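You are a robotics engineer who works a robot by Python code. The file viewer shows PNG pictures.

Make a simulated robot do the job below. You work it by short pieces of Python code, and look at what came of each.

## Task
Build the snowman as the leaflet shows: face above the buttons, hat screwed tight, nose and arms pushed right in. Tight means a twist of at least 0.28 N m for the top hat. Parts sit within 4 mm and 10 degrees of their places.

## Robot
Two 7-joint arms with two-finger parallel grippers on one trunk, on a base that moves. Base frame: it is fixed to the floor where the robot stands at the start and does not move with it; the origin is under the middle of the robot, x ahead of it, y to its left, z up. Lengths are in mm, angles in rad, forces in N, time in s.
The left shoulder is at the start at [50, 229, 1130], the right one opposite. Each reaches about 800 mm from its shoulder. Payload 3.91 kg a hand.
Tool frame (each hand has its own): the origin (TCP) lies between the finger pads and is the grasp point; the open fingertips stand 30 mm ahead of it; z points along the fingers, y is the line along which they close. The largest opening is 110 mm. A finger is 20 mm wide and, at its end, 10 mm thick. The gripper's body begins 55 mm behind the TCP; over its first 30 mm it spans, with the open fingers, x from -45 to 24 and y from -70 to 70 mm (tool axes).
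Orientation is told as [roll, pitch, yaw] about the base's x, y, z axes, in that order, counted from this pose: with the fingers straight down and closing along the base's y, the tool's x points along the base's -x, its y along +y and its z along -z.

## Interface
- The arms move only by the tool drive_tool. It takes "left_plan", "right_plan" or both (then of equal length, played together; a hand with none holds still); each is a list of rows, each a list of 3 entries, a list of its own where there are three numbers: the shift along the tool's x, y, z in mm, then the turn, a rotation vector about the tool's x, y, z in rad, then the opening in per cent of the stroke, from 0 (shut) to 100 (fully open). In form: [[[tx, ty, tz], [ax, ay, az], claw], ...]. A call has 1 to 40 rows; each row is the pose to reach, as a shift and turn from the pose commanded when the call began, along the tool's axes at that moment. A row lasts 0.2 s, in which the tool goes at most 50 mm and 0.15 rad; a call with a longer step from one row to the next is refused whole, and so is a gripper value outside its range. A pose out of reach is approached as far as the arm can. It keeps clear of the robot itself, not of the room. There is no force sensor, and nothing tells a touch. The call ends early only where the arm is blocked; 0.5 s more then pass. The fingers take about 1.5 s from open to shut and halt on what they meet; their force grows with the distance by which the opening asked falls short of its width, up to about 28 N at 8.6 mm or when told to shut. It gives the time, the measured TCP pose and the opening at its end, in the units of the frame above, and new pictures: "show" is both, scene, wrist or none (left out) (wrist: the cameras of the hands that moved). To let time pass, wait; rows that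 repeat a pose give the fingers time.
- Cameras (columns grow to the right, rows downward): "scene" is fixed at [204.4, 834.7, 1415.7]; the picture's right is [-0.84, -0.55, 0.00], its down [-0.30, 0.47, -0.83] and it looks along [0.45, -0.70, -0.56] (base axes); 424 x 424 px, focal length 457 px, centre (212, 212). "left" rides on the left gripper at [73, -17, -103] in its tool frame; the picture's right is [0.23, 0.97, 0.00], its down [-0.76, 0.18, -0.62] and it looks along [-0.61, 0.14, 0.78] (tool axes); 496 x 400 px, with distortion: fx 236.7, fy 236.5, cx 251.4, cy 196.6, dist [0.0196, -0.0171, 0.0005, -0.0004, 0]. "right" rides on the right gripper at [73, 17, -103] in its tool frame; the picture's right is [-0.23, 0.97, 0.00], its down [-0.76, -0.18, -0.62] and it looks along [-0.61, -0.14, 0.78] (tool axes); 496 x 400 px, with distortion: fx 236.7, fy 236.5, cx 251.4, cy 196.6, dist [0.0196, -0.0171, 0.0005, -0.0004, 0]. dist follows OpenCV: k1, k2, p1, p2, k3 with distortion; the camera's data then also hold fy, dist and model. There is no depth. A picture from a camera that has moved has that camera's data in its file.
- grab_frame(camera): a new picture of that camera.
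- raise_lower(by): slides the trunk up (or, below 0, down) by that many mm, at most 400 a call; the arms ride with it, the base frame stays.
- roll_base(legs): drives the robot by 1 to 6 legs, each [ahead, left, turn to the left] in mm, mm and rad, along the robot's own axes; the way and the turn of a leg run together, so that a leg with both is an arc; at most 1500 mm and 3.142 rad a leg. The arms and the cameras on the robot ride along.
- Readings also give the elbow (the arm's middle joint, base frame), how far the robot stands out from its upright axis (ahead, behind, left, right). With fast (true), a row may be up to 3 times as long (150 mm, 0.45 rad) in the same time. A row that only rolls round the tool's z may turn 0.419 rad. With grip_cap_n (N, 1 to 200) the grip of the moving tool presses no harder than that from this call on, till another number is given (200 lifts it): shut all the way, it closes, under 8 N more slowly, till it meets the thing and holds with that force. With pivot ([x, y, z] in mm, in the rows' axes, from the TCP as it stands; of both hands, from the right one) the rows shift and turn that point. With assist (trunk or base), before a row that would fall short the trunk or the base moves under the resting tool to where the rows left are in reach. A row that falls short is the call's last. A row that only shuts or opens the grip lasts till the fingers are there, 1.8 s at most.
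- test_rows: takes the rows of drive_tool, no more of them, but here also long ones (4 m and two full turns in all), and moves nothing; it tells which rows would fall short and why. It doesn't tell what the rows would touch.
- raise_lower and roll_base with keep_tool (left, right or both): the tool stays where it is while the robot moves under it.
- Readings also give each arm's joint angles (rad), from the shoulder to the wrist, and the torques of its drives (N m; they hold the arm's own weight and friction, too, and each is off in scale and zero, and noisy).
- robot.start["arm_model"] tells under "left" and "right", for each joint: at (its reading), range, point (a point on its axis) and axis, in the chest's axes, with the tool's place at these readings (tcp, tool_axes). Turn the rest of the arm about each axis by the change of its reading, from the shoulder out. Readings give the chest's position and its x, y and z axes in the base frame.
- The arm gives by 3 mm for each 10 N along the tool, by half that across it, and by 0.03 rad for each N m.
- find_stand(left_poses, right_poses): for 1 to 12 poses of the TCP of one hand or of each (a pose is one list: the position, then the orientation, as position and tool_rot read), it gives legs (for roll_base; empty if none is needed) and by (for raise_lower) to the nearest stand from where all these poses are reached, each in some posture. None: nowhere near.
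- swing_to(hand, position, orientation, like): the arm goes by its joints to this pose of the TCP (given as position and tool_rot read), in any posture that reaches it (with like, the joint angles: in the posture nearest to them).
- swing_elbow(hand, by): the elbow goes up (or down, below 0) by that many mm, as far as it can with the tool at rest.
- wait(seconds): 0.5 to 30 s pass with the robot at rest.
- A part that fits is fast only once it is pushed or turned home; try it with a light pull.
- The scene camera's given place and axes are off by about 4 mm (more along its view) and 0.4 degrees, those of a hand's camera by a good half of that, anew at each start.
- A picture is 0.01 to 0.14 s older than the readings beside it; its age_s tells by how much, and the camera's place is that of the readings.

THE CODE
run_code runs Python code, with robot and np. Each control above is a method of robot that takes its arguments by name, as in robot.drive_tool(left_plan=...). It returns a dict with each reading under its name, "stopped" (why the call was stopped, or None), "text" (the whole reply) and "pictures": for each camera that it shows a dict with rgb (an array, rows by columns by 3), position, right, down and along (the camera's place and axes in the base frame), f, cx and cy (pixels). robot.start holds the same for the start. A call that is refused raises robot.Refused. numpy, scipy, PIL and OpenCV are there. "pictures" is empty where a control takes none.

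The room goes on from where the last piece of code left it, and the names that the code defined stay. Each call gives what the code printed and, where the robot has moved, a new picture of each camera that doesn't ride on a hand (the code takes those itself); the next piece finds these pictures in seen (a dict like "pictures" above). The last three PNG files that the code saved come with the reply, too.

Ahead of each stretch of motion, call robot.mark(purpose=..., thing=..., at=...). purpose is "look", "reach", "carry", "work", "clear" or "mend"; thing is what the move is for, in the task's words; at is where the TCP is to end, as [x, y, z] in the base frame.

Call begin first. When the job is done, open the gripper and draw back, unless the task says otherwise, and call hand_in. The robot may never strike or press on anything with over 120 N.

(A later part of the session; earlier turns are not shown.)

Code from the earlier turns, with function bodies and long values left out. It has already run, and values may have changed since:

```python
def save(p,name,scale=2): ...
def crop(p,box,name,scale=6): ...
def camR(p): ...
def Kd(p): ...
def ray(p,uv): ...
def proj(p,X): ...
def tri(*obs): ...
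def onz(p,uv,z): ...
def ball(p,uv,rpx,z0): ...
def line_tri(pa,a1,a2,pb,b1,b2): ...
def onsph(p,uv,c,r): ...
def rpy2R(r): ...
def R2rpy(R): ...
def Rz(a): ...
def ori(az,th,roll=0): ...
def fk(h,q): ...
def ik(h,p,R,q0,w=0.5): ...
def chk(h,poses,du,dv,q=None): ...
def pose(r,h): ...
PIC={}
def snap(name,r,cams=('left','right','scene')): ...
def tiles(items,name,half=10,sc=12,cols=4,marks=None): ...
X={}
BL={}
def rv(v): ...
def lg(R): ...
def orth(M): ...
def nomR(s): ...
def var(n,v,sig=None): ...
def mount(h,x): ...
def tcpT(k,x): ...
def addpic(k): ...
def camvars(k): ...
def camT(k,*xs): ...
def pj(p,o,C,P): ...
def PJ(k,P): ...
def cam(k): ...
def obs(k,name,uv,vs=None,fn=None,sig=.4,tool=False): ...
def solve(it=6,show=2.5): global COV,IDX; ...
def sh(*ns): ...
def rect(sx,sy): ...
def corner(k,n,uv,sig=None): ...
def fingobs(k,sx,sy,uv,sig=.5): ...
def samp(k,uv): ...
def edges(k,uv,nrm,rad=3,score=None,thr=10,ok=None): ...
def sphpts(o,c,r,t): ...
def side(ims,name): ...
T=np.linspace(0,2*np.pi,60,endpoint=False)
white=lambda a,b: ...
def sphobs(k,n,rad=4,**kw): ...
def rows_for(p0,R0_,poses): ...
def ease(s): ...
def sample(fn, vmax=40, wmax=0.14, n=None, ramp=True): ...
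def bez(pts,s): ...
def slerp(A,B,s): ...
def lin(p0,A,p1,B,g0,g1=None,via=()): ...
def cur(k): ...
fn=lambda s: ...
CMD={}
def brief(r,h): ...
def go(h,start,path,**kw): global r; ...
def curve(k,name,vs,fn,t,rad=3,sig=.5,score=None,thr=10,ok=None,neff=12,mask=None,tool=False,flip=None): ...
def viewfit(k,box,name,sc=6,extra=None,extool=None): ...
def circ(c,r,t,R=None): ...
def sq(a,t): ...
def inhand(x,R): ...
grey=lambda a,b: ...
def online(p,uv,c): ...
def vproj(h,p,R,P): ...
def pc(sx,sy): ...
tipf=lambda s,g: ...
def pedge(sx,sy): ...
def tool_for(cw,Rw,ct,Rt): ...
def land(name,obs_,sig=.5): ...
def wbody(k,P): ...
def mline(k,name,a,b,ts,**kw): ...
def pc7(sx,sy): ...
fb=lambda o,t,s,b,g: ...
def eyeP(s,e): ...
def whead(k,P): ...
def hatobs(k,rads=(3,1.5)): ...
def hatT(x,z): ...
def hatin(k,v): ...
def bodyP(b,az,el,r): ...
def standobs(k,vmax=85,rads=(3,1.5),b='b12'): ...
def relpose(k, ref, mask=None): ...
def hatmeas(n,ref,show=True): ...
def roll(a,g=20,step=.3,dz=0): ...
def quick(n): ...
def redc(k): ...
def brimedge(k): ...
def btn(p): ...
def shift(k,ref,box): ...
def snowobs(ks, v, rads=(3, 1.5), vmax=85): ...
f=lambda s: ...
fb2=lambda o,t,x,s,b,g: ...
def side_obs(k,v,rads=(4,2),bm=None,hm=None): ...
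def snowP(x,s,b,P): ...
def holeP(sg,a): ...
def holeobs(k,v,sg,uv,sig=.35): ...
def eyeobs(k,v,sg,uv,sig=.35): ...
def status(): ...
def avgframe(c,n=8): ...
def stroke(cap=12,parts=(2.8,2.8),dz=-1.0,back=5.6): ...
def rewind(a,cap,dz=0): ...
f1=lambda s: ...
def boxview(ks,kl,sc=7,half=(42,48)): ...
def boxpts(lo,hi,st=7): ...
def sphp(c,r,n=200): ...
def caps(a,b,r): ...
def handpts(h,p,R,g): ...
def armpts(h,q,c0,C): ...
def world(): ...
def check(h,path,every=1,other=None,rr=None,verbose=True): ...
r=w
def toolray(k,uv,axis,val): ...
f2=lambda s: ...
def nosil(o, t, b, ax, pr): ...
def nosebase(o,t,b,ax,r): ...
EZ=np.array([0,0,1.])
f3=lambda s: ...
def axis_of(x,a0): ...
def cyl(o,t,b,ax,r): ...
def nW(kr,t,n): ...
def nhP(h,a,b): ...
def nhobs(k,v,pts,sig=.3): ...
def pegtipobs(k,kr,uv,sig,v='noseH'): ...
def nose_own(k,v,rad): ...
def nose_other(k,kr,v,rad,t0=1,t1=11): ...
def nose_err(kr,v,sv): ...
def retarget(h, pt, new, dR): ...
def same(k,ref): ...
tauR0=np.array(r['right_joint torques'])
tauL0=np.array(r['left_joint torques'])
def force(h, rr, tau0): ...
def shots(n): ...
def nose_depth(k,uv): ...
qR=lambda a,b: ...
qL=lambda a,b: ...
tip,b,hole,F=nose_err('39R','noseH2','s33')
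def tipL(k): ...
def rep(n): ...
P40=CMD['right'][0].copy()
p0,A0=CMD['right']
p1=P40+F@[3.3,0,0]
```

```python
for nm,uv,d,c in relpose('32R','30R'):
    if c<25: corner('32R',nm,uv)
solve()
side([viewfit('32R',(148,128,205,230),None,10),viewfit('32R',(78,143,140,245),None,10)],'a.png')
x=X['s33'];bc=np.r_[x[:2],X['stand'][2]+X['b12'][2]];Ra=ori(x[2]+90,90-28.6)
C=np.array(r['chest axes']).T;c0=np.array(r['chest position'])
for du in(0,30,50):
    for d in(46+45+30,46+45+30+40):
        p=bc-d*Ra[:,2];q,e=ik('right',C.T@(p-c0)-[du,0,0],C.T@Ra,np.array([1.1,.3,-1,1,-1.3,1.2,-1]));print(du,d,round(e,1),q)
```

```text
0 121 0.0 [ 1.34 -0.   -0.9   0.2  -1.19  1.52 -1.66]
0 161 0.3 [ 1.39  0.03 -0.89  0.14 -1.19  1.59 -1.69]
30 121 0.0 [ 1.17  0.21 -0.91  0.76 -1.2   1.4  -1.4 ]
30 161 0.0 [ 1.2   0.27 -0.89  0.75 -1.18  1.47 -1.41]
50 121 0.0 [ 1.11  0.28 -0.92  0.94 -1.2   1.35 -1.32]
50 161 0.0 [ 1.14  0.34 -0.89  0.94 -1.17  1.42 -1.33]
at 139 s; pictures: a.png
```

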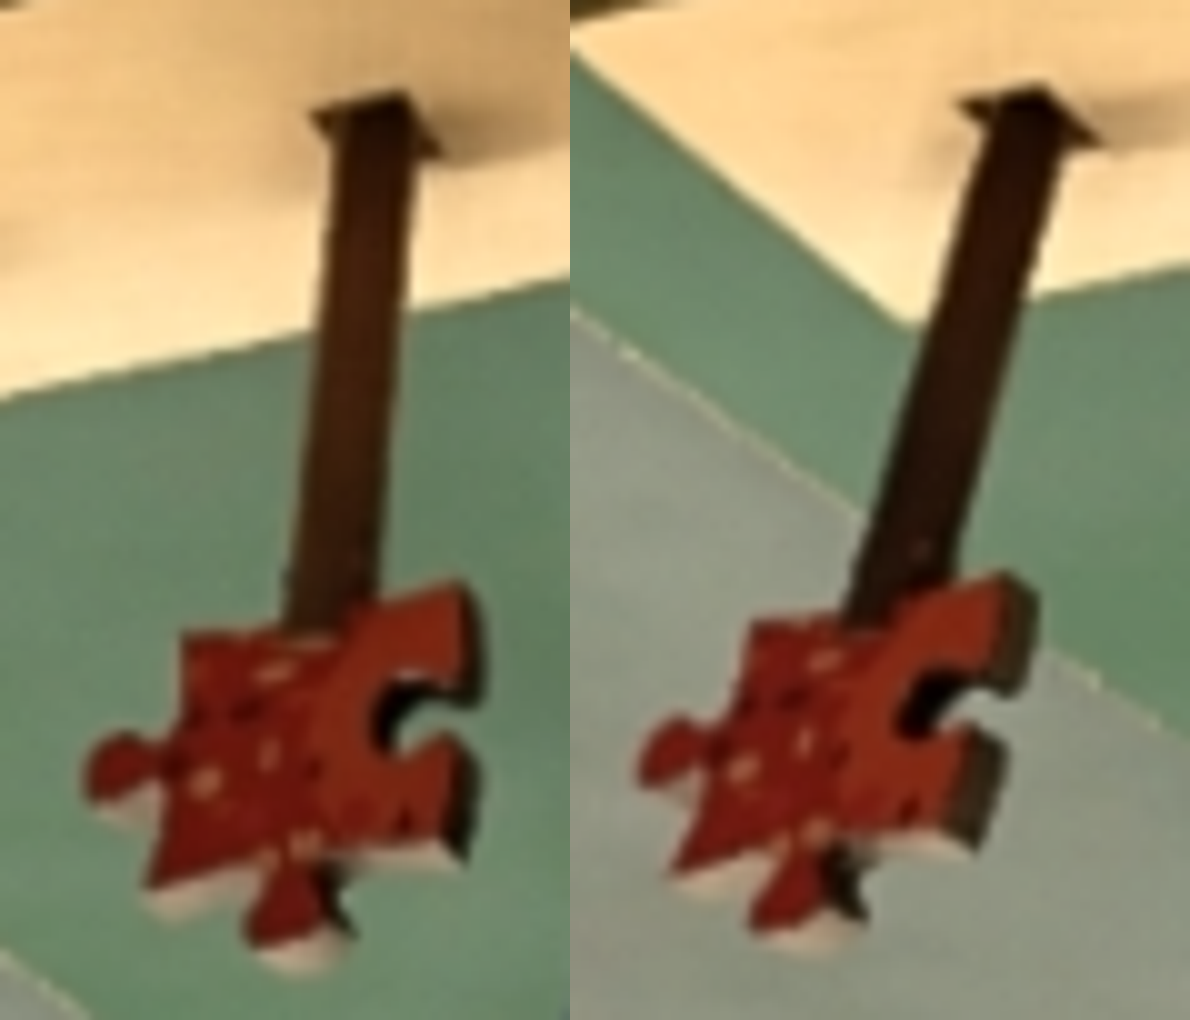

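```python
# twig in the rack: foot x,y, lean (mrad about x,y), yaw; shape: stick radius, plate half width, bottom, top, half thickness
var('twA',[626.5,49,0,0,8],[2,2,25,25,5]);var('twB',[633,-.6,0,0,8],[2,2,25,25,5]);var('tw',[2.5,9,42,60,2],[.5,2,5,5,.6])
def twF(t,rk): return np.r_[t[:2],rk[2]],rv([t[2]/1000,t[3]/1000,0])@Rz(t[4])
def plateP(g,sx,sy,top): return np.array([sx*g[4],sy*g[1],g[3] if top else g[2]])
def plateobs(k,v,sx,sy,top,uv,sig=.5): obs(k,f'{v}{sx}{sy}{top}',uv,[v,'rack','tw'],lambda t,rk,g:twF(t,rk)[0]+twF(t,rk)[1]@plateP(g,sx,sy,top),sig=sig)
qa=lambda a,b:(148+a/10,128+b/10);qb=lambda a,b:(78+(a-570)/10,143+b/10);qc=lambda a,b:(98+a/10,100+b/10)
for k,v,q,pts in[('32R','twA',qa,[(181,633),(463,579),(142,890),(444,838),(468,866)]),('32R','twB',qb,[(753,623),(1005,570),(667,878),(942,830),(977,856)]),
                 ('30R','twA',qc,[(832,588),(1058,537),(805,774),(1044,728),(1066,757)]),('30R','twB',qc,[(240,712),(455,662),(190,897),(412,855),(442,882)])]:
    for (sx,sy,top),uv in zip([(-1,-1,0),(-1,1,0),(-1,-1,1),(-1,1,1),(1,1,1)],pts): plateobs(k,v,sx,sy,top,q(*uv))
solve()
def stickobs(k,v,rad,t0=4,t1=34):
    b,R=twF(X[v],X['rack'])
    for sg in(-1,1): curve(k,f'{v}s{sg}',[v,'rack','tw'],lambda o,t,x,rk,g:cyl(o,t,twF(x,rk)[0],twF(x,rk)[1][:,2],g[0]),sg*np.linspace(t0,t1,14),rad=rad,score=[.2,.6,.2],thr=12,flip=b+R[:,2]*20,neff=4,sig=.35)
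for rad in(2,1.3):
    for v in('twA','twB'):
        for k in('30R','31R','32R','19L','21L','15L','1L','1R'): stickobs(k,v,rad,6 if k[-1]=='R' and k!='1R' else 9,34 if k not in('1R','15L') else 24)
    solve()
sh('twA','twB','tw','rack')
def platepts(v): b,R=twF(X[v],X['rack']);return [b+R@plateP(X['tw'],a,c,d) for a in(-1,1) for c in(-1,1) for d in(0,1)]
ex=platepts('twA')+platepts('twB')
side([viewfit('32R',(78,128,205,245),None,6,extra=ex),viewfit('19L',(320,140,405,205),None,7,extra=ex)],'a.png')
```

```text
twA [626.71  49.06  -1.82  -2.58   7.32] +- [0.29 0.21 4.05 7.82 1.03]
twB [633.48  -0.48  -0.08   1.92   7.75] +- [0.28 0.25 5.52 7.31 0.95]
tw [ 2.69  9.33 42.9  61.36  1.74] +- [0.03 0.11 0.31 0.32 0.12]
rack [626.58  49.37 823.89   8.    17.85  75.08] +- [0.24 0.21 0.38 0.09 0.09 0.14]
at 139 s; pictures: a.png
```

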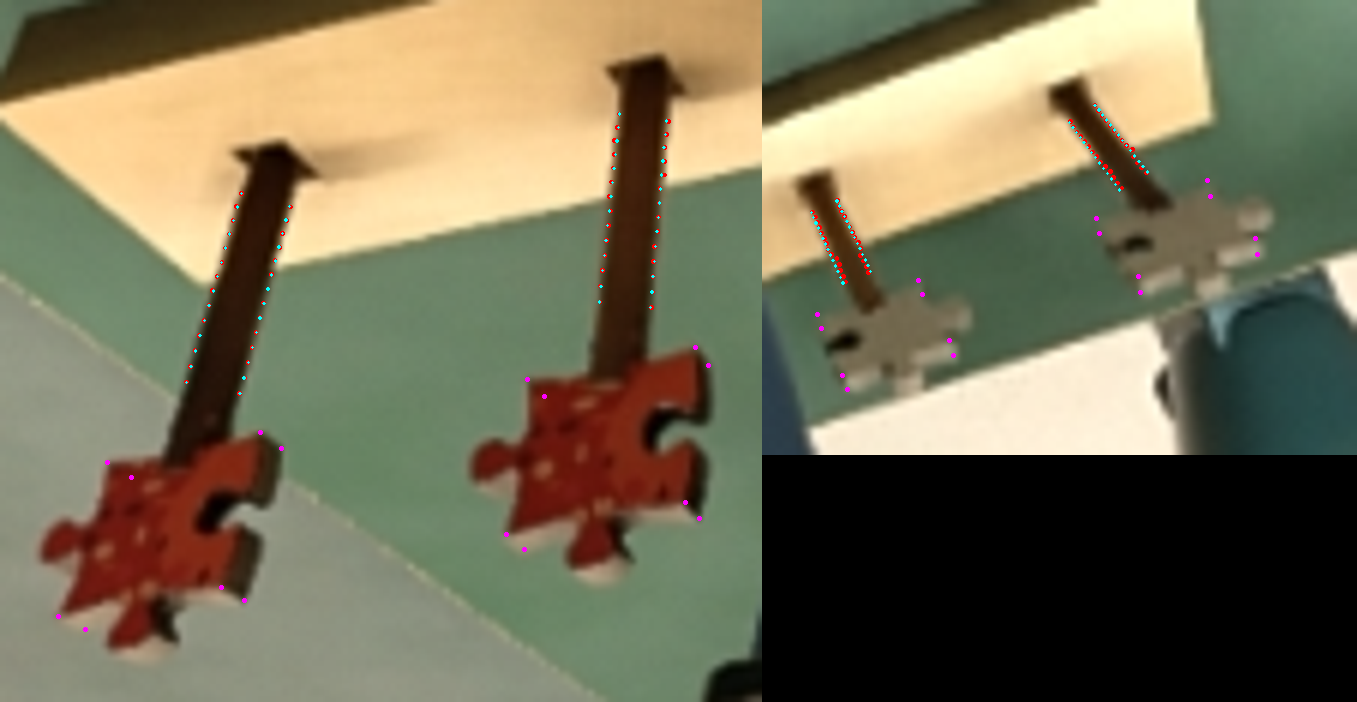

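```python
X_=X['s33'].copy();var('s45',X_+[1.2,.8,0],[2,2,2]);snowobs(['45L','45S'],'s45',rads=(2.5,1.5));sh('s45');SNOW='s45'
RACKED={'A':tuple(X['twA'][:2]),'B':tuple(X['twB'][:2])}
_w=world
def world():
    W=_w();x=X[SNOW];c=np.array([x[0],x[1],X['stand'][2]+114.3]);u=Rz(x[2])@[1,0,0];W['nose']=np.concatenate([sphp(c-u*(30+h),rr_,60) for h,rr_ in((4,7),(12,6),(20,4.5),(29,2.5))]);return W
p0,A0=CMD['right'];pb=p0+F@[-36,0,4]
RBp=ori(X['twB'][4]+90,0);gB=np.r_[X['twB'][:2],X['rack'][2]+46+30];ub=Rz(8.2)@[1,0,0];DU=45
hB=gB+[0,0,52]-DU*ub
path1=[(p0,A0,26)]+sample(lin(p0,A0,pb,A0,26),vmax=16)
f2=lambda s:(bez([pb,pb+[-40,-25,15],hB+[10,10,25],hB],s),slerp(A0,RBp,s),26-4*s)
path2=sample(f2);check('right',path1+path2,2)
print(robot.test_rows(right_plan=rows_for(p0,A0,path1+path2))['text'])
```

```text
s45 [762.02 121.56  17.28] +- [0.48 0.46 2.  ]
1 [702. 102. 952.] e0 [ 1.66  0.02 -2.01  1.66 -2.8   1.33  1.97] {'snow': 5, 'A': 42, 'B': 67, 'rack': 105, 'nose': 6, 'other': 38}
3 [683.  96. 955.] e0 [ 1.67  0.02 -2.01  1.74 -2.8   1.39  1.99] {'snow': 23, 'A': 40, 'B': 63, 'rack': 107, 'nose': 9, 'other': 50}
5 [667.  91. 956.] e0 [ 1.68  0.03 -2.01  1.8  -2.8   1.45  2.  ] {'snow': 39, 'A': 44, 'B': 63, 'rack': 109, 'nose': 15, 'other': 63}
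7 [655.  82. 961.] e0 [ 1.75  0.1  -2.    1.89 -2.69  1.32  1.85] {'snow': 54, 'A': 62, 'B': 71, 'rack': 116, 'nose': 28, 'other': 62}
9 [639.  67. 966.] e0 [ 1.86  0.19 -2.    1.98 -2.5   1.13  1.61] {'snow': 72, 'A': 60, 'B': 78, 'rack': 112, 'nose': 46, 'other': 56}
11 [626.  49. 969.] e0 [ 1.96  0.26 -2.02  2.01 -2.24  0.96  1.3 ] {'snow': 91, 'A': 47, 'B': 68, 'rack': 111, 'nose': 65, 'other': 52}
13 [614.  31. 969.] e0 [ 2.02  0.31 -2.03  1.99 -1.92  0.87  0.89] {'snow': 110, 'A': 47, 'B': 56, 'rack': 110, 'nose': 84, 'other': 50}
15 [603.  15. 967.] e0 [ 2.01  0.33 -1.99  1.94 -1.61  0.93  0.45] {'snow': 127, 'A': 55, 'B': 49, 'rack': 110, 'nose': 102, 'other': 51}
17 [595.   2. 962.] e0 [ 1.98  0.32 -1.96  1.85 -1.4   1.07  0.1 ] {'snow': 139, 'A': 54, 'B': 44, 'rack': 108, 'nose': 119, 'other': 55}
19 [590.  -6. 953.] e0 [ 1.94  0.26 -1.94  1.74 -1.27  1.24 -0.17] {'snow': 129, 'A': 50, 'B': 38, 'rack': 99, 'nose': 119, 'other': 68}
20 [589.  -7. 952.] e0 [ 1.93  0.25 -1.94  1.72 -1.25  1.26 -0.21] {'snow': 128, 'A': 49, 'B': 37, 'rack': 98, 'nose': 116, 'other': 69}
every row is in reach
at 139 s; pictures: scene
```

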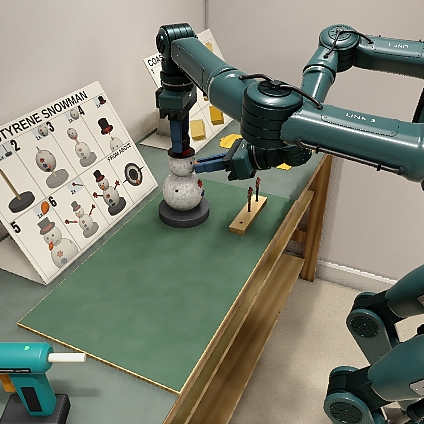

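```python
robot.mark(purpose='clear',thing='carrot nose',at=pb.tolist())
go('right',(p0,A0),path1,grip_cap_n=200)
robot.mark(purpose='reach',thing='twig arm (right)',at=gB.tolist())
go('right',CMD['right'],path2)
rb=r;snap('46',r)
print('nose tip row',tipL('46L'),'eye',shift('46L','45L',(240,89,255,98)))
r=robot.roll_base(legs=[[DU,0,0]],keep_tool='left');brief(r,['left','right']);print(rb['robot x, y, heading'],r['robot x, y, heading'],rb['left_position'],rb['left_joint torques'])
snap('47',r);addpic('47R');addpic('47L');save(PIC['47R'],'right.png');save(PIC['47L'],'left.png');print('stand',shift('47S','45S',(156,200,213,230)))
```

```text
t 140.6 stopped None
  right [665.3, 92.8, 956.6] [0.003, 1.224, -2.853] gap 29.0 
   q [1.676, 0.021, -2.011, 1.794, -2.805, 1.454, 2.005] 
   tau [14.71, 2.59, 5.97, -1.17, -0.71, 0.65, -0.01] elbow [558.8, -220.0, 1150.4]
  chest [172.7, -56.6, 1125.6] ["right joints allow a turn about the tool's z of: [1.047, -1.92]"]
  off target (tool axes) [-0.45 -1.88 -1.6 ] [ 0.76  2.27 -1.36] world [-2.12  1.34  0.12]
t 143.9 stopped None
  right [586.5, -7.5, 951.2] [0.002, 0.002, -1.438] gap 25.1 
   q [1.983, 0.229, -1.997, 1.728, -1.203, 1.208, -0.218] 
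   tau [13.91, 2.65, 4.98, -2.65, -0.12, 0.23, 0.01] elbow [543.1, -285.1, 1242.4]
  chest [174.1, -57.1, 1125.4] ["right joints allow a turn about the tool's z of: [3.665, -2.793]"]
  off target (tool axes) [-0.26 -2.5   0.69] [-2.    2.    2.47] world [-2.44 -0.6  -0.69]
nose tip row 33.59045226130653 eye [-0.1   0.38]
t 145.6 stopped None
  left [761.0, 120.2, 1012.9] [0.002, -0.006, 0.336] gap 37.5 
   q [1.658, 0.297, -1.454, 1.141, -1.56, 1.733, -2.098] 
   tau [13.88, -0.5, 3.21, -0.05, 0.62, 0.49, -0.19] elbow [523.5, 295.8, 1154.8]
  right [630.6, -0.6, 950.6] [0.003, 0.001, -1.439] gap 25.1 
   q [1.983, 0.229, -1.997, 1.73, -1.203, 1.206, -0.216] 
   tau [14.69, 2.71, 4.81, -2.41, -0.07, 0.23, 0.0] elbow [588.3, -282.2, 1242.8]
  chest [217.8, -49.5, 1125.2] 
[173.0, -60.5, 0.142] [216.0, -50.9, 0.14] [761.6, 120.8, 1014.3] [14.11, 0.39, 3.27, 0.57, 0.47, 0.12, -0.18]
stand [ 0.15 -0.11]
at 146 s; pictures: scene, right.png, left.png
```

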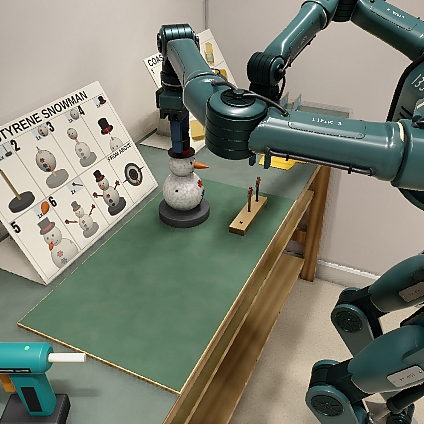

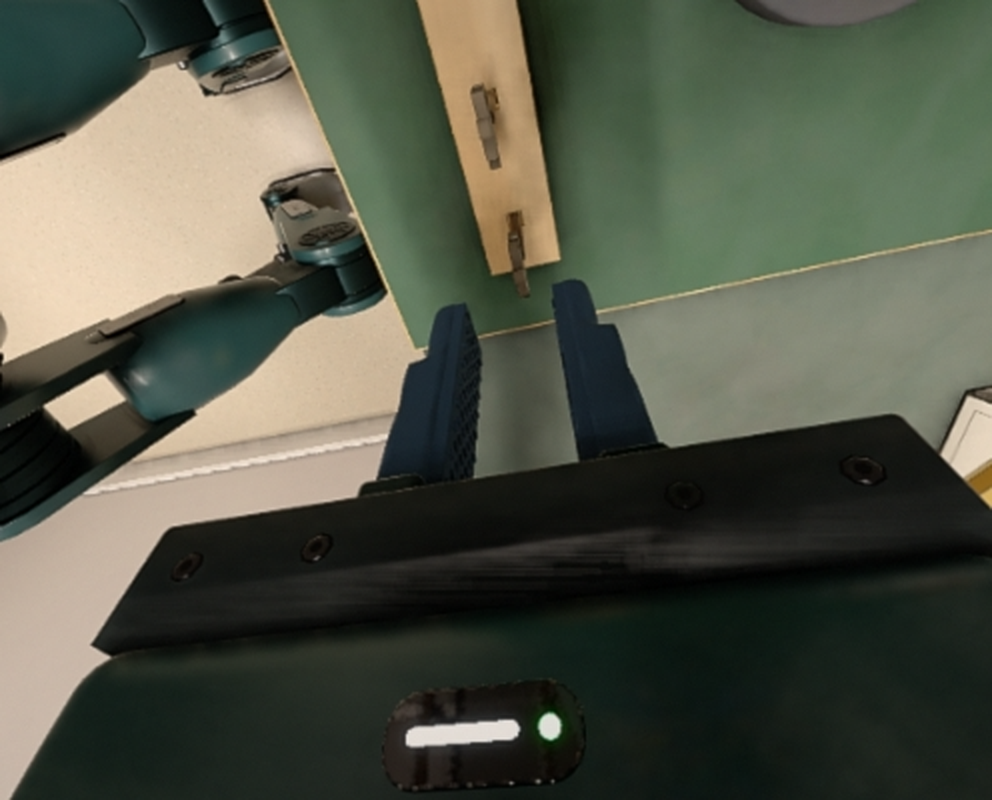

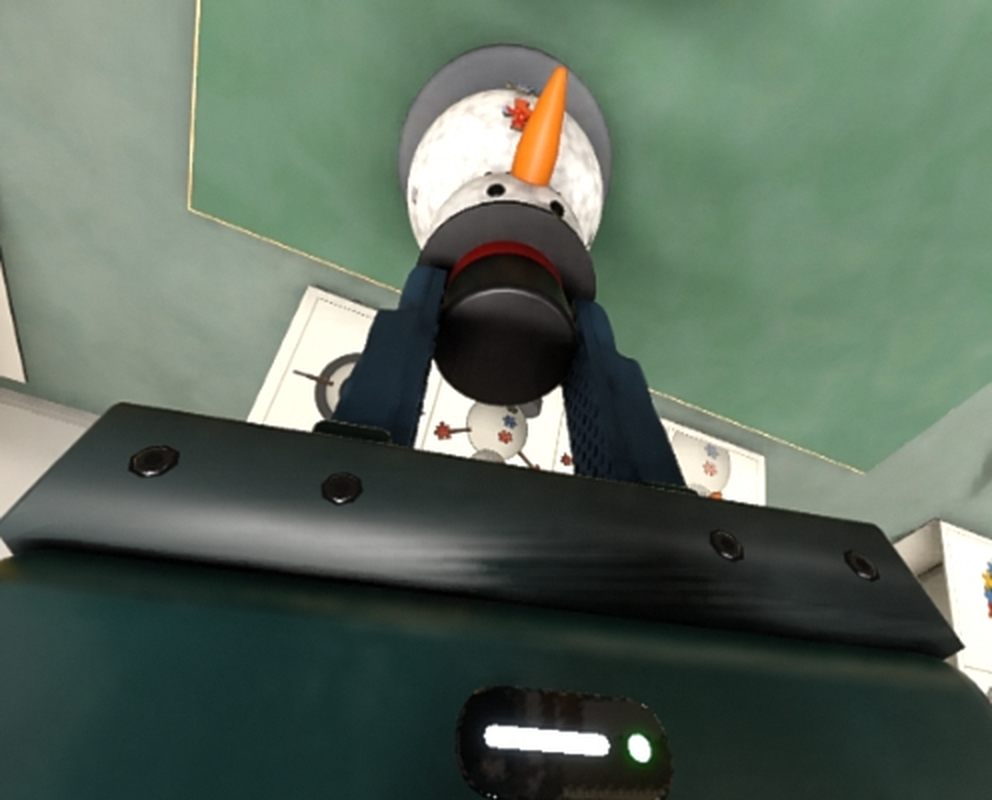

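```python
corner('47R','r1',(491.5/2,276/2));corner('47R','r4',(561/2,261/2));corner('47R','mFR',(415/2,349.5/2));solve()
sh('T47R');a,A=cur('47R');b,Rt_=twF(X['twB'],X['rack']);print('plate centre in tool',A.T@(b+Rt_[:,2]*52-a))
viewfit('47R',(225,35,300,160),'a.png',9,extra=platepts('twA')+platepts('twB'));
```

```text
T47R [ 0.48  0.37 -0.5   0.67 -0.23  0.47] +- [0.34 0.39 0.53 1.04 1.04 1.07]
plate centre in tool [-0.72  2.12 74.14]
at 146 s; pictures: a.png
```

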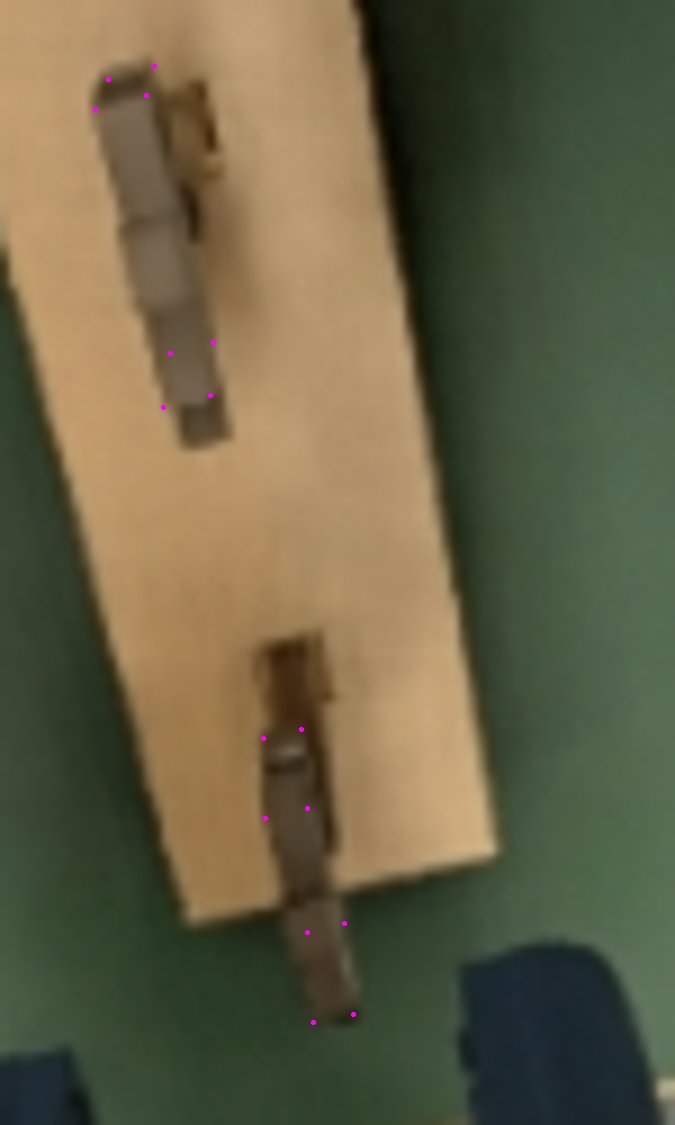

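```python
p0,A0=cur('47R');gB=b+Rt_[:,2]*76+A0@[0,.25,0]
path=sample(lin(p0,A0,gB,RBp,22,14,via=[gB+[0,0,25]]),vmax=18)
go('right',(p0,A0),path+[(gB,RBp,0)])
snap('48',r);addpic('48R');save(PIC['48R'],'right.png');crop(PIC['48R'],(220,100,300,200),'a.png',10)
```

```text
t 147.2 stopped None
  right [634.1, -1.3, 901.9] [0.003, 0.001, -1.439] gap 3.6 
   q [1.895, 0.206, -2.058, 1.716, -1.29, 1.127, -0.192] 
   tau [14.52, 2.58, 5.19, -2.61, -0.12, 0.26, 0.04] elbow [597.3, -274.1, 1212.8]
  chest [218.2, -49.4, 1125.2] ["right joints allow a turn about the tool's z of: [3.491, -2.793]"]
  off target (tool axes) [-0.86  0.19 -1.93] [-3.    0.99  3.47] world [ 0.3  -0.82  1.93]
at 147 s; pictures: scene, right.png, a.png
```

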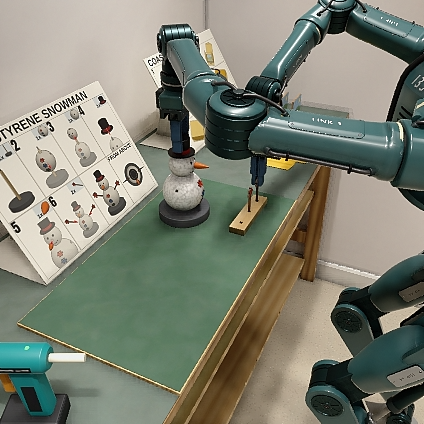

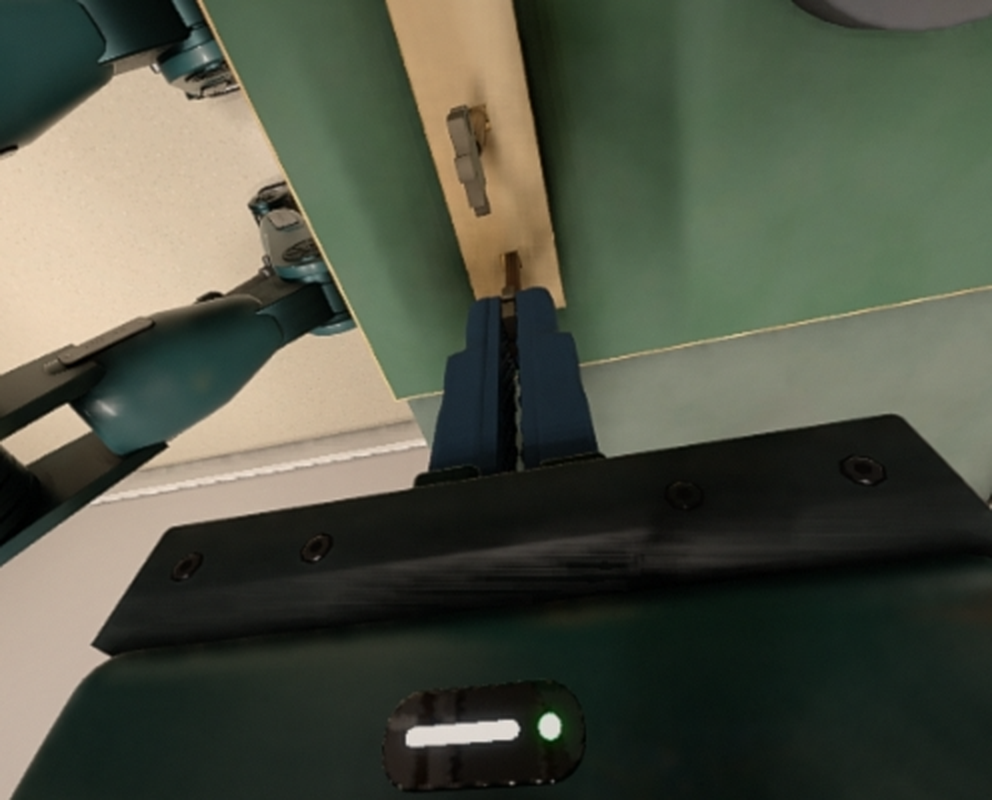

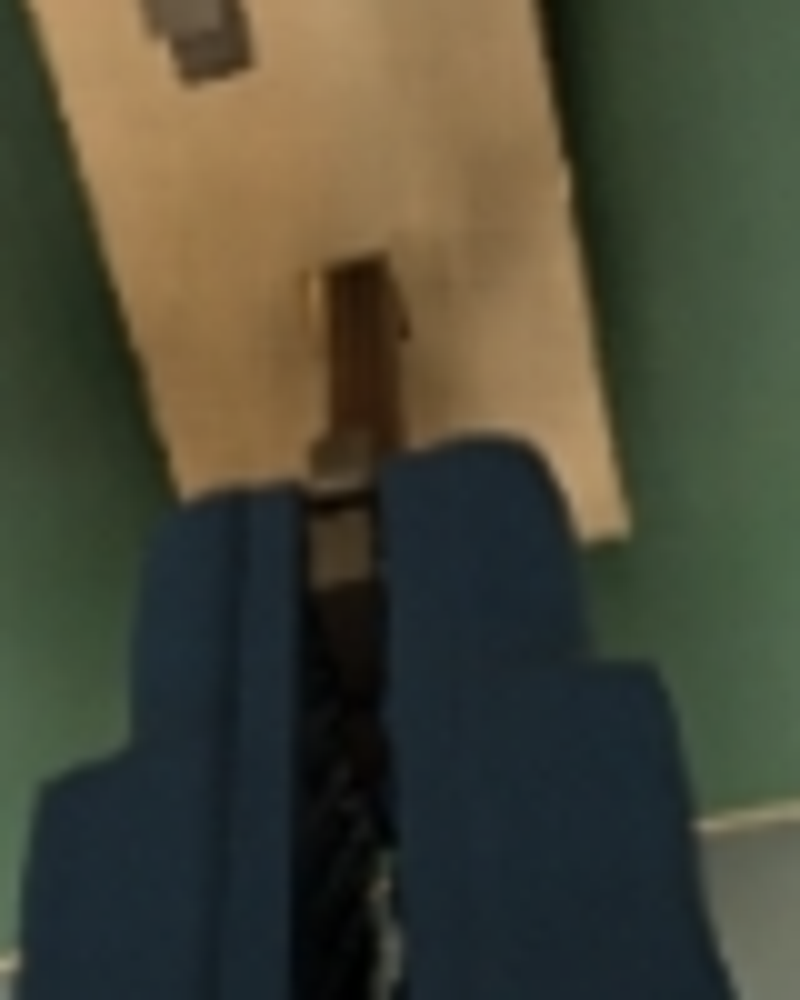

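```python
corner('48R','r4',(220+631/10,100+541/10));corner('48R','mFR',(396.5/2,400/2))
hq=lambda a,b:(220+a/10,100+b/10)
solve();a,A=cur('48R');b,Rt_=twF(X['twB'],X['rack']);fB=A.T@(b-a);print('foot in hand',fB,A.T@EZ)
corner('47L','mBR',(188/2,209.5/2));corner('47L','mBL',(867/2,473/2));obs('47L','lfBR',(309/2,285.5/2),sig=.7)
var('s47',X['s45'],[2,2,2]);snowobs(['47L','47S'],'s47',rads=(2.5,1.5))
eyeobs('47L','s47',1,(496/2,189.5/2));holeobs('47S','s47',-1,(178.6,190.8),1.0);solve();sh('s47');SNOW='s47'
print(onsph(cam('47L'),(519/2,114/2),np.r_[X['s47'][:2],X['stand'][2]+45.2],48.5),onsph(cam('30L'),(530/2,115/2),np.r_[X['s30'][:2],X['stand'][2]+45.2],48.5),onsph(cam('12L'),(538/2,142/2),np.r_[X['stand'][:2],X['stand'][2]+45.2],48.5))
x=X['s47'];bc=np.r_[x[:2],X['stand'][2]+X['b12'][2]];Ra=ori(x[2]+90,90-28.6);tipT=fB+[0,0,13]
ps=bc-Ra[:,2]*(46.5+18)-Ra@tipT
p0,A0=CMD['right'];up=p0+[0,0,24]
f=lambda s:(bez([up,up+[20,-10,35],ps-45*Ra[:,2],ps],s),slerp(A0,Ra,ease(s)),0)
path=sample(lin(p0,A0,up,A0,0),vmax=8)+sample(f,vmax=32);RACKED.pop('B')
check('right',path,2);print([ (p+R@tipT).round().tolist() for p,R,g in path[::2]])
print(robot.test_rows(right_plan=rows_for(p0,A0,path+[(ps+38*Ra[:,2],Ra,0)]))['text'])
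```

```text
foot in hand [-0.49 -0.63 77.48] [ 0.  0. -1.]
s47 [761.64 121.19  16.73] +- [0.37 0.36 0.56]
(array([723.63, 103.67, 899.16]), np.float64(-155.3), np.float64(30.4)) (array([721.62, 106.72, 899.44]), np.float64(-161.3), np.float64(30.7)) (array([721.1 , 104.91, 899.11]), np.float64(-158.3), np.float64(30.3))
1 [634.  -0. 903.] e0 [ 1.9   0.21 -2.05  1.71 -1.28  1.13 -0.2 ] {'snow': 84, 'A': 26, 'rack': 49, 'nose': 73, 'other': 35}
3 [634.  -0. 916.] e0 [ 1.92  0.21 -2.04  1.72 -1.26  1.16 -0.21] {'snow': 86, 'A': 26, 'rack': 61, 'nose': 77, 'other': 33}
5 [634.  -0. 924.] e0 [ 1.93  0.22 -2.03  1.72 -1.25  1.17 -0.21] {'snow': 86, 'A': 27, 'rack': 69, 'nose': 80, 'other': 31}
7 [668. -11. 945.] e0 [ 1.9   0.35 -1.97  1.67 -1.2   1.14 -0.4 ] {'snow': 85, 'A': 52, 'rack': 90, 'nose': 100, 'other': 19}
9 [710. -20. 955.] e0 [ 1.78  0.49 -1.86  1.55 -1.1   1.07 -0.69] {'snow': 92, 'A': 88, 'rack': 109, 'nose': 99, 'other': 33}
11 [749. -25. 960.] e0 [ 1.63  0.55 -1.71  1.37 -0.93  1.07 -1.01] {'snow': 88, 'A': 123, 'rack': 133, 'nose': 103, 'other': 63}
13 [786. -24. 959.] e0 [ 1.46  0.5  -1.55  1.11 -0.75  1.15 -1.32] {'snow': 87, 'A': 154, 'rack': 159, 'nose': 109, 'other': 92}
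15 [801.  -9. 949.] e0 [ 1.37  0.41 -1.47  0.92 -0.66  1.22 -1.48] {'snow': 74, 'A': 162, 'rack': 168, 'nose': 100, 'other': 84}
[[633.0, -1.0, 813.0], [633.0, -1.0, 825.0], [633.0, -1.0, 833.0], [664.0, 2.0, 856.0], [701.0, 15.0, 872.0], [734.0, 29.0, 888.0], [765.0, 45.0, 904.0], [778.0, 67.0, 905.0]]
every row is in reach
at 147 s; pictures: scene
```

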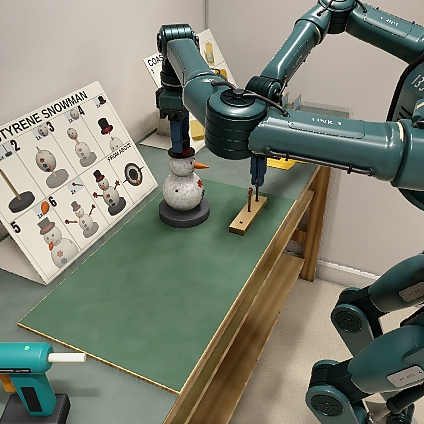

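```python
f=lambda s:(bez([up,up+[15,-45,25],ps-45*Ra[:,2],ps],s),slerp(A0,Ra,ease(s)),0)
path=sample(lin(p0,A0,up,A0,0),vmax=8)+sample(f,vmax=32)
check('right',path[4:10],1)
robot.mark(purpose='carry',thing='twig arm (right)',at=(ps+31*Ra[:,2]).tolist())
go('right',(p0,A0),path)
snap('49',r);addpic('49R');addpic('49L');save(PIC['49R'],'right.png');save(PIC['49L'],'left.png')
```

```text
1 [634.  -0. 924.] e0 [ 1.93  0.22 -2.03  1.72 -1.25  1.17 -0.21] {'snow': 86, 'A': 27, 'rack': 69, 'nose': 80, 'other': 31}
2 [641. -12. 931.] e0 [ 1.94  0.27 -2.02  1.73 -1.24  1.17 -0.25] {'snow': 89, 'A': 40, 'rack': 76, 'nose': 93, 'other': 39}
3 [664. -25. 940.] e0 [ 1.91  0.39 -1.99  1.72 -1.22  1.13 -0.39] {'snow': 92, 'A': 58, 'rack': 85, 'nose': 113, 'other': 31}
4 [686. -31. 946.] e0 [ 1.86  0.47 -1.94  1.67 -1.17  1.09 -0.54] {'snow': 100, 'A': 74, 'rack': 94, 'nose': 116, 'other': 33}
5 [707. -34. 951.] e0 [ 1.79  0.53 -1.88  1.6  -1.11  1.06 -0.7 ] {'snow': 104, 'A': 90, 'rack': 104, 'nose': 115, 'other': 47}
6 [727. -36. 954.] e0 [ 1.71  0.57 -1.8   1.51 -1.02  1.06 -0.86] {'snow': 100, 'A': 107, 'rack': 116, 'nose': 114, 'other': 56}
t 150.6 stopped None
  right [801.1, -9.7, 951.0] [0.01, 1.071, -1.271] gap 3.3 
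   q [1.386, 0.412, -1.485, 0.922, -0.641, 1.21, -1.482] 
   tau [18.63, 1.14, 4.97, 0.61, 0.47, 0.05, 0.03] elbow [601.6, -335.1, 1073.4]
  chest [217.7, -50.4, 1122.9] ["right joints allow a turn about the tool's z of: [4.887, -1.571]"]
  off target (tool axes) [ 1.13 -0.51 -1.62] [-3.09 -0.61 -3.77] world [-0.23 -0.99  1.77]
at 151 s; pictures: scene, right.png, left.png
```

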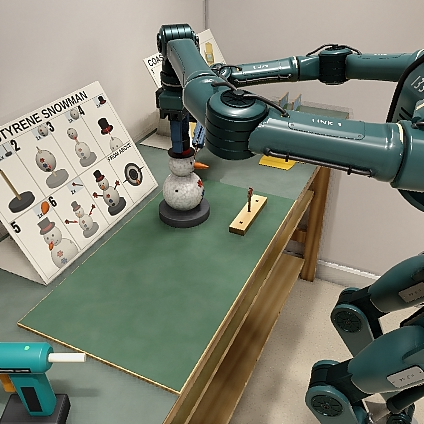

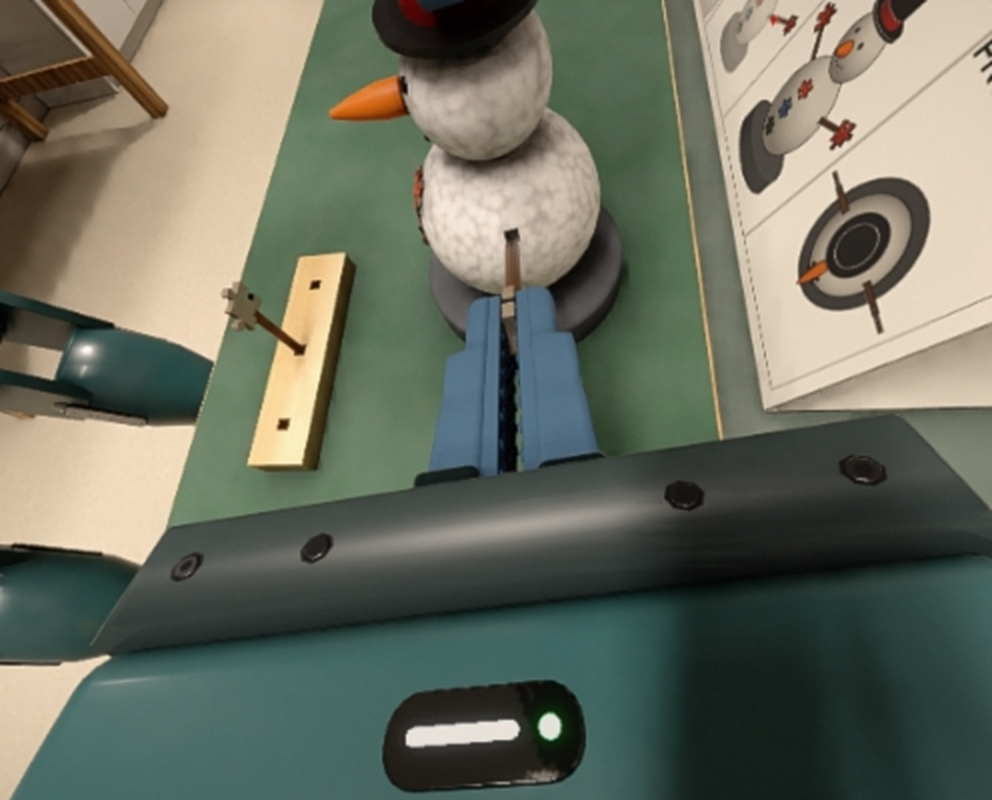

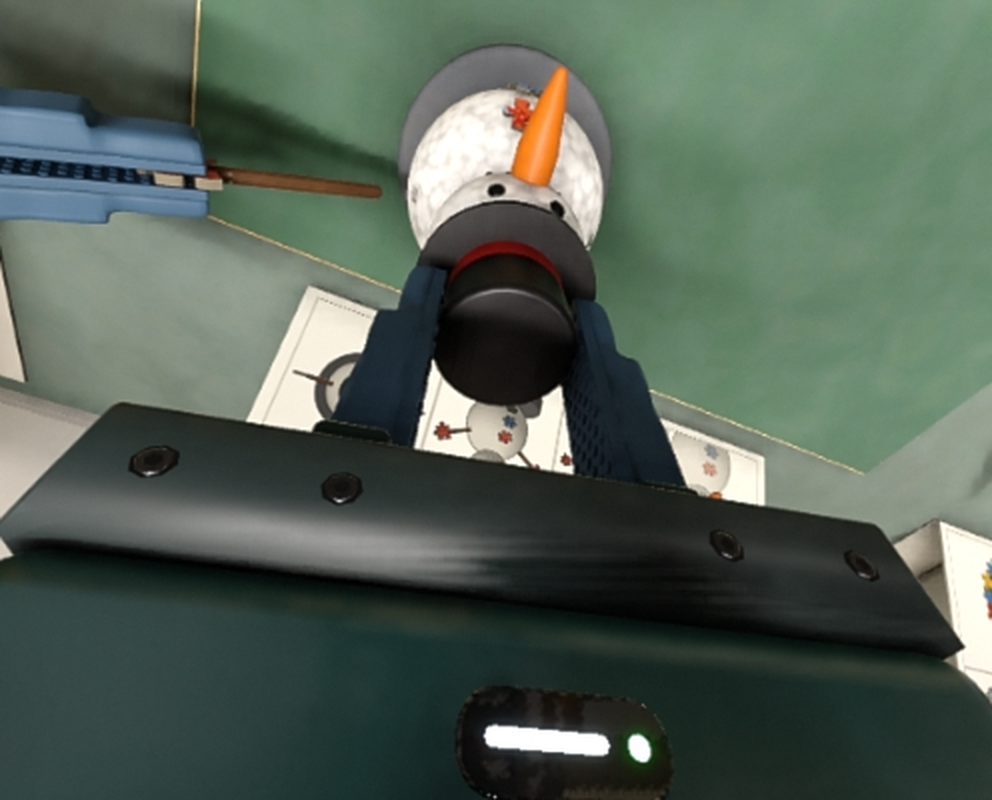

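```python
crop(PIC['49R'],(235,105,280,165),'a.png',17);crop(PIC['49L'],(90,70,220,115),'b.png',11)
tiles([('49R',PJ('49R',rect(a,b)(X['rack']))[0],a,b) for a,b in((-1,1),(1,1),(-1,-1),(1,-1))],'c.png')
```

```text
at 151 s; pictures: a.png, b.png, c.png
```

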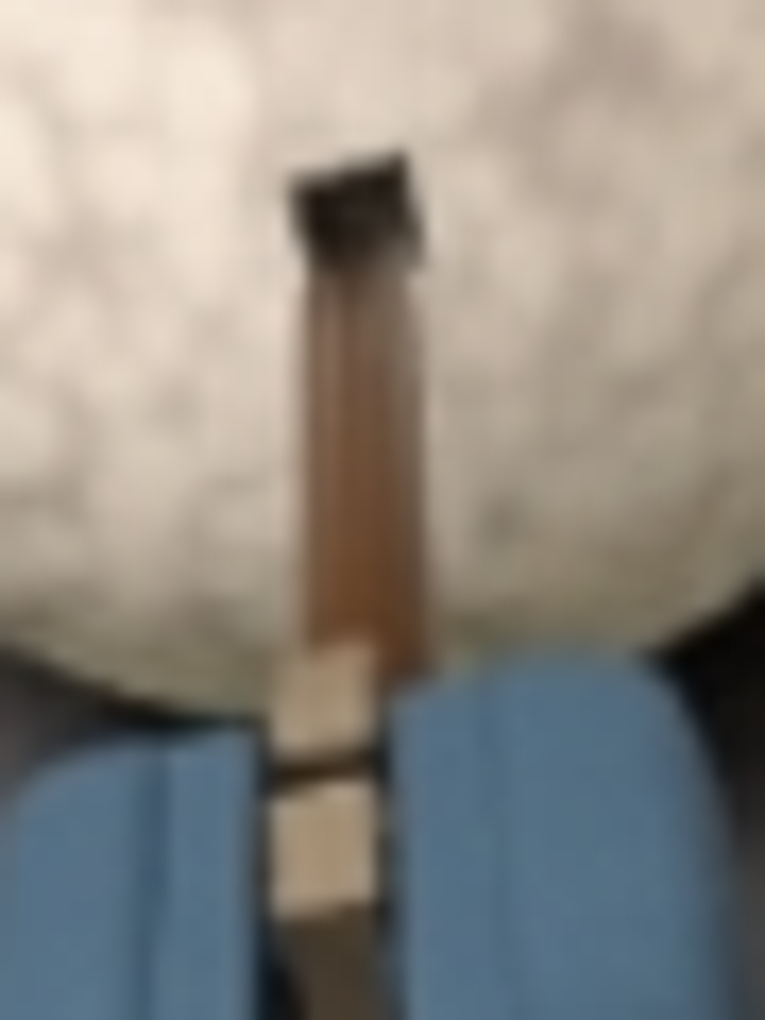

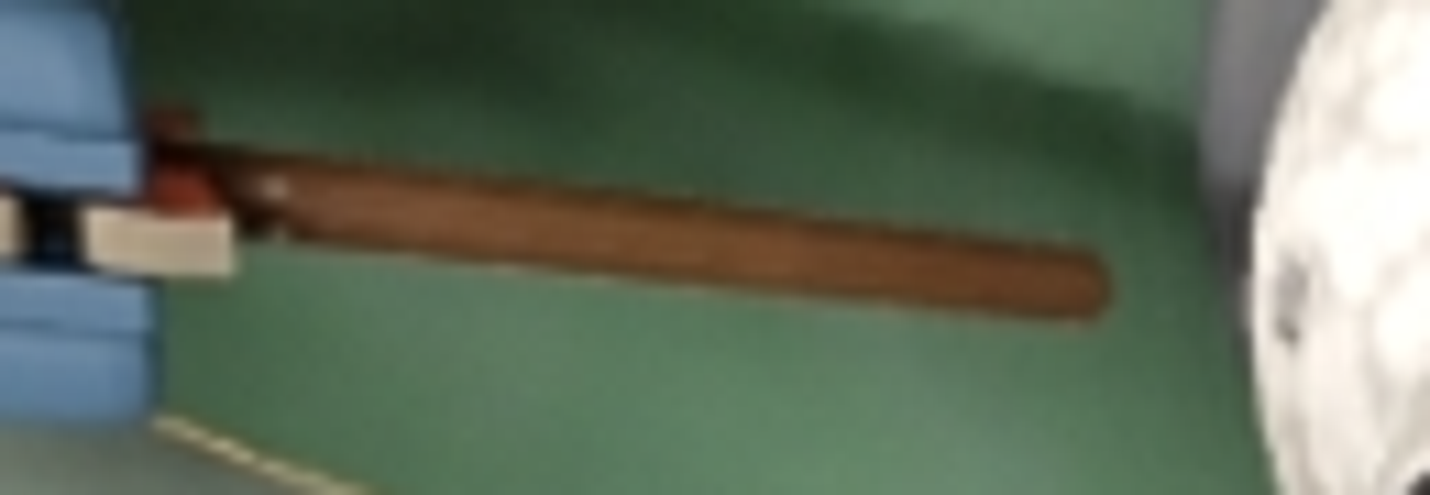

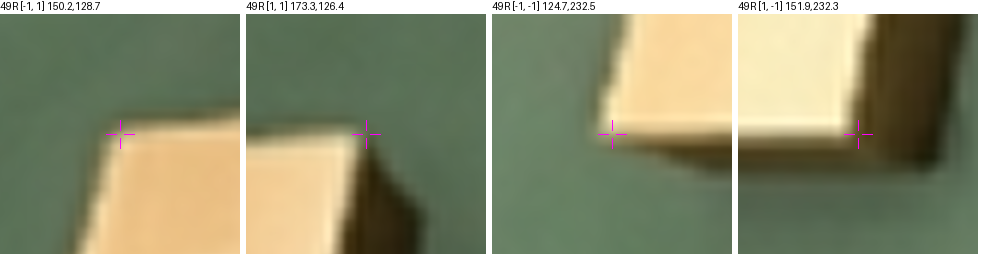

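```python
for n,uv in(('r2',(149.6,127.7)),('r3',(173.0,126.0)),('r1',(123.5,233.0)),('r4',(150.8,232.7))): corner('49R',n,uv,.6)
obs('49R','lfBR',(764/2,410/2),sig=.7)
same('49L','47L');print(shift('49L','47L',(150,135,175,160)),shift('49L','47L',(240,89,255,98)))
var('ahw',[3.0],[.3]);var('dyaw',[0],[1.5])
def ahP(sg,a,w,i,j):
    e=np.radians(a[1]);n=np.array([0,sg*np.cos(e),np.sin(e)]);up_=np.array([0,-sg*np.sin(e),np.cos(e)]);return a[0]*n+w[0]*(i*np.array([1,0,0])+j*up_)
def bodyW(x,s,b,dy,P): return np.r_[x[:2],s[2]+b[2]]+Rz(x[2]+180+dy[0])@P
def ahobs(k,v,sg,pts,sig=.3):
    for (i,j),uv in pts.items(): obs(k,f'ah{sg}{i}{j}',uv,[v,'stand','b12','dyaw','armL','ahw'],lambda x,s,b,dy,a,w,i=i,j=j:bodyW(x,s,b,dy,ahP(sg,a,w,i,j)),sig=sig)
BL.pop(('pt','47S','ah-1'))
q=lambda a,b:(235+a/17,105+b/17)
ahobs('49R','s47',1,{(1,1):q(288,178),(-1,1):q(407,150),(-1,-1):q(428,266)});ahobs('49L','s47',1,{(0,0):(90+1290/11,70+300/11)},.6)
# stick in a hand: tip (tool frame) and lean
var('stB',[fB[0],fB[1],fB[2]+12.5,0,0],[1,1,2,12,15]);AXT=np.array([0,0,-1.])
BL['stBfoot']=(['stB','T48R','twB','rack'],lambda s,t,w,rk:(lambda P:(P-s[:3])-((P-s[:3])@axis_of(s,AXT))*axis_of(s,AXT))(tcpT('48R',t)[1].T@(twF(w,rk)[0]-tcpT('48R',t)[0]))[:2]/[.4,.7],False)
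def sW(kr,t,n):
    a,A=tcpT(kr,t);return a+A@n[:3],A@axis_of(n,AXT)
def stick_own(k,v,rad,t0=6,t1=40):
    for sg in(-1,1): curve(k,f'st{sg}',[v,'tw'],lambda o,t,n,g:cyl(o,t,n[:3],axis_of(n,AXT),g[0]),sg*np.linspace(t0,t1,12),rad=rad,score=[.2,.4,.4],thr=12,flip=X[v][:3]+20*AXT,neff=5,sig=.3,tool=True)
def stick_other(k,kr,v,rad,t0=3,t1=45):
    b,ax=sW(kr,X['T'+kr],X[v])
    for sg in(-1,1): curve(k,f'st{sg}',['T'+kr,v,'tw'],lambda o,t,tt,n,g:cyl(o,t,*sW(kr,tt,n),g[0]),sg*np.linspace(t0,t1,14),rad=rad,score=[-1,1,0],thr=8,flip=b+20*ax,neff=5,sig=.35)
def sticktip(k,kr,v,uv,sig=.5): obs(k,'sttip',uv,['T'+kr,v],lambda t,n:sW(kr,t,n)[0],sig=sig)
sticktip('49L','49R','stB',(90+1106/11,70+288/11))
solve()
for rad in(2,1.3):
    stick_own('49R','stB',rad);stick_other('49L','49R','stB',rad)
    curve('49R','body',['s47','stand','b12','body'],fb2,T,rad=rad+.5,score=[-.5,0,-.5],thr=18,ok=lambda a,b:a.min()>110 and b.max()<150,mask=lambda e:(e[:,1]>58)&(abs(e[:,0]-252)>24)&(e[:,0]>216))
    curve('49R','head',['s47','stand','h12','head'],fb2,T,rad=rad+.5,thr=18,mask=lambda e:(e[:,1]>25)&(e[:,1]<54)&(e[:,0]>250))
    solve()
sh('stB','s47','dyaw','armL','ahw','T49R')
def stick_err(kr,v,sv,sg):
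    tip,ax=sW(kr,X['T'+kr],X[v]);W=lambda P:bodyW(X[sv],X['stand'],X['b12'],X['dyaw'],P)
    hole=W(ahP(sg,X['armL'],X['ahw'],0,0));G=ori(X[sv][2]+X['dyaw'][0]+90*sg,90-X['armL'][1]);h=PIC[kr]['cam']
    print('tip - hole (up,side,in)',G.T@(tip-hole),'axis',G.T@-ax*1000,'tool x along side',(G.T@cur(kr)[1])[1,0]*1000,'cmd off',G.T@(cur(kr)[0]-CMD[h][0]))
    return tip,hole,G,[W(ahP(sg,X['armL'],X['ahw'],i,j)) for i in(-1,1) for j in(-1,1)]
tip,hole,G,hp=stick_err('49R','stB','s47',1)
side([viewfit('49R',(200,20,310,165),None,6,extra=hp+[tip]),viewfit('49L',(100,70,220,115),None,6,extra=hp+[tip])],'a.png')
```

```text
[-0.02 -0.05] [ 0.19 -0.04]
stB [-0.19 -0.04 92.83 -3.73 -0.67] +- [ 0.41  0.19  0.62  4.97 11.48]
s47 [761.65 120.98  16.76] +- [0.27 0.28 0.52]
dyaw [1.25] +- [0.56]
armL [46.49 28.22] +- [0.31 0.33]
ahw [3.14] +- [0.11]
T49R [ 0.41  1.17 -0.85 -0.73  0.72  1.79] +- [0.31 0.36 0.37 1.01 0.98 0.99]
tip - hole (up,side,in) [  1.53  -0.25 -15.79] axis [ -8.49  24.39 999.67] tool x along side 6.866245202665339 cmd off [ 0.87  0.22 -0.33]
at 151 s; pictures: a.png
```

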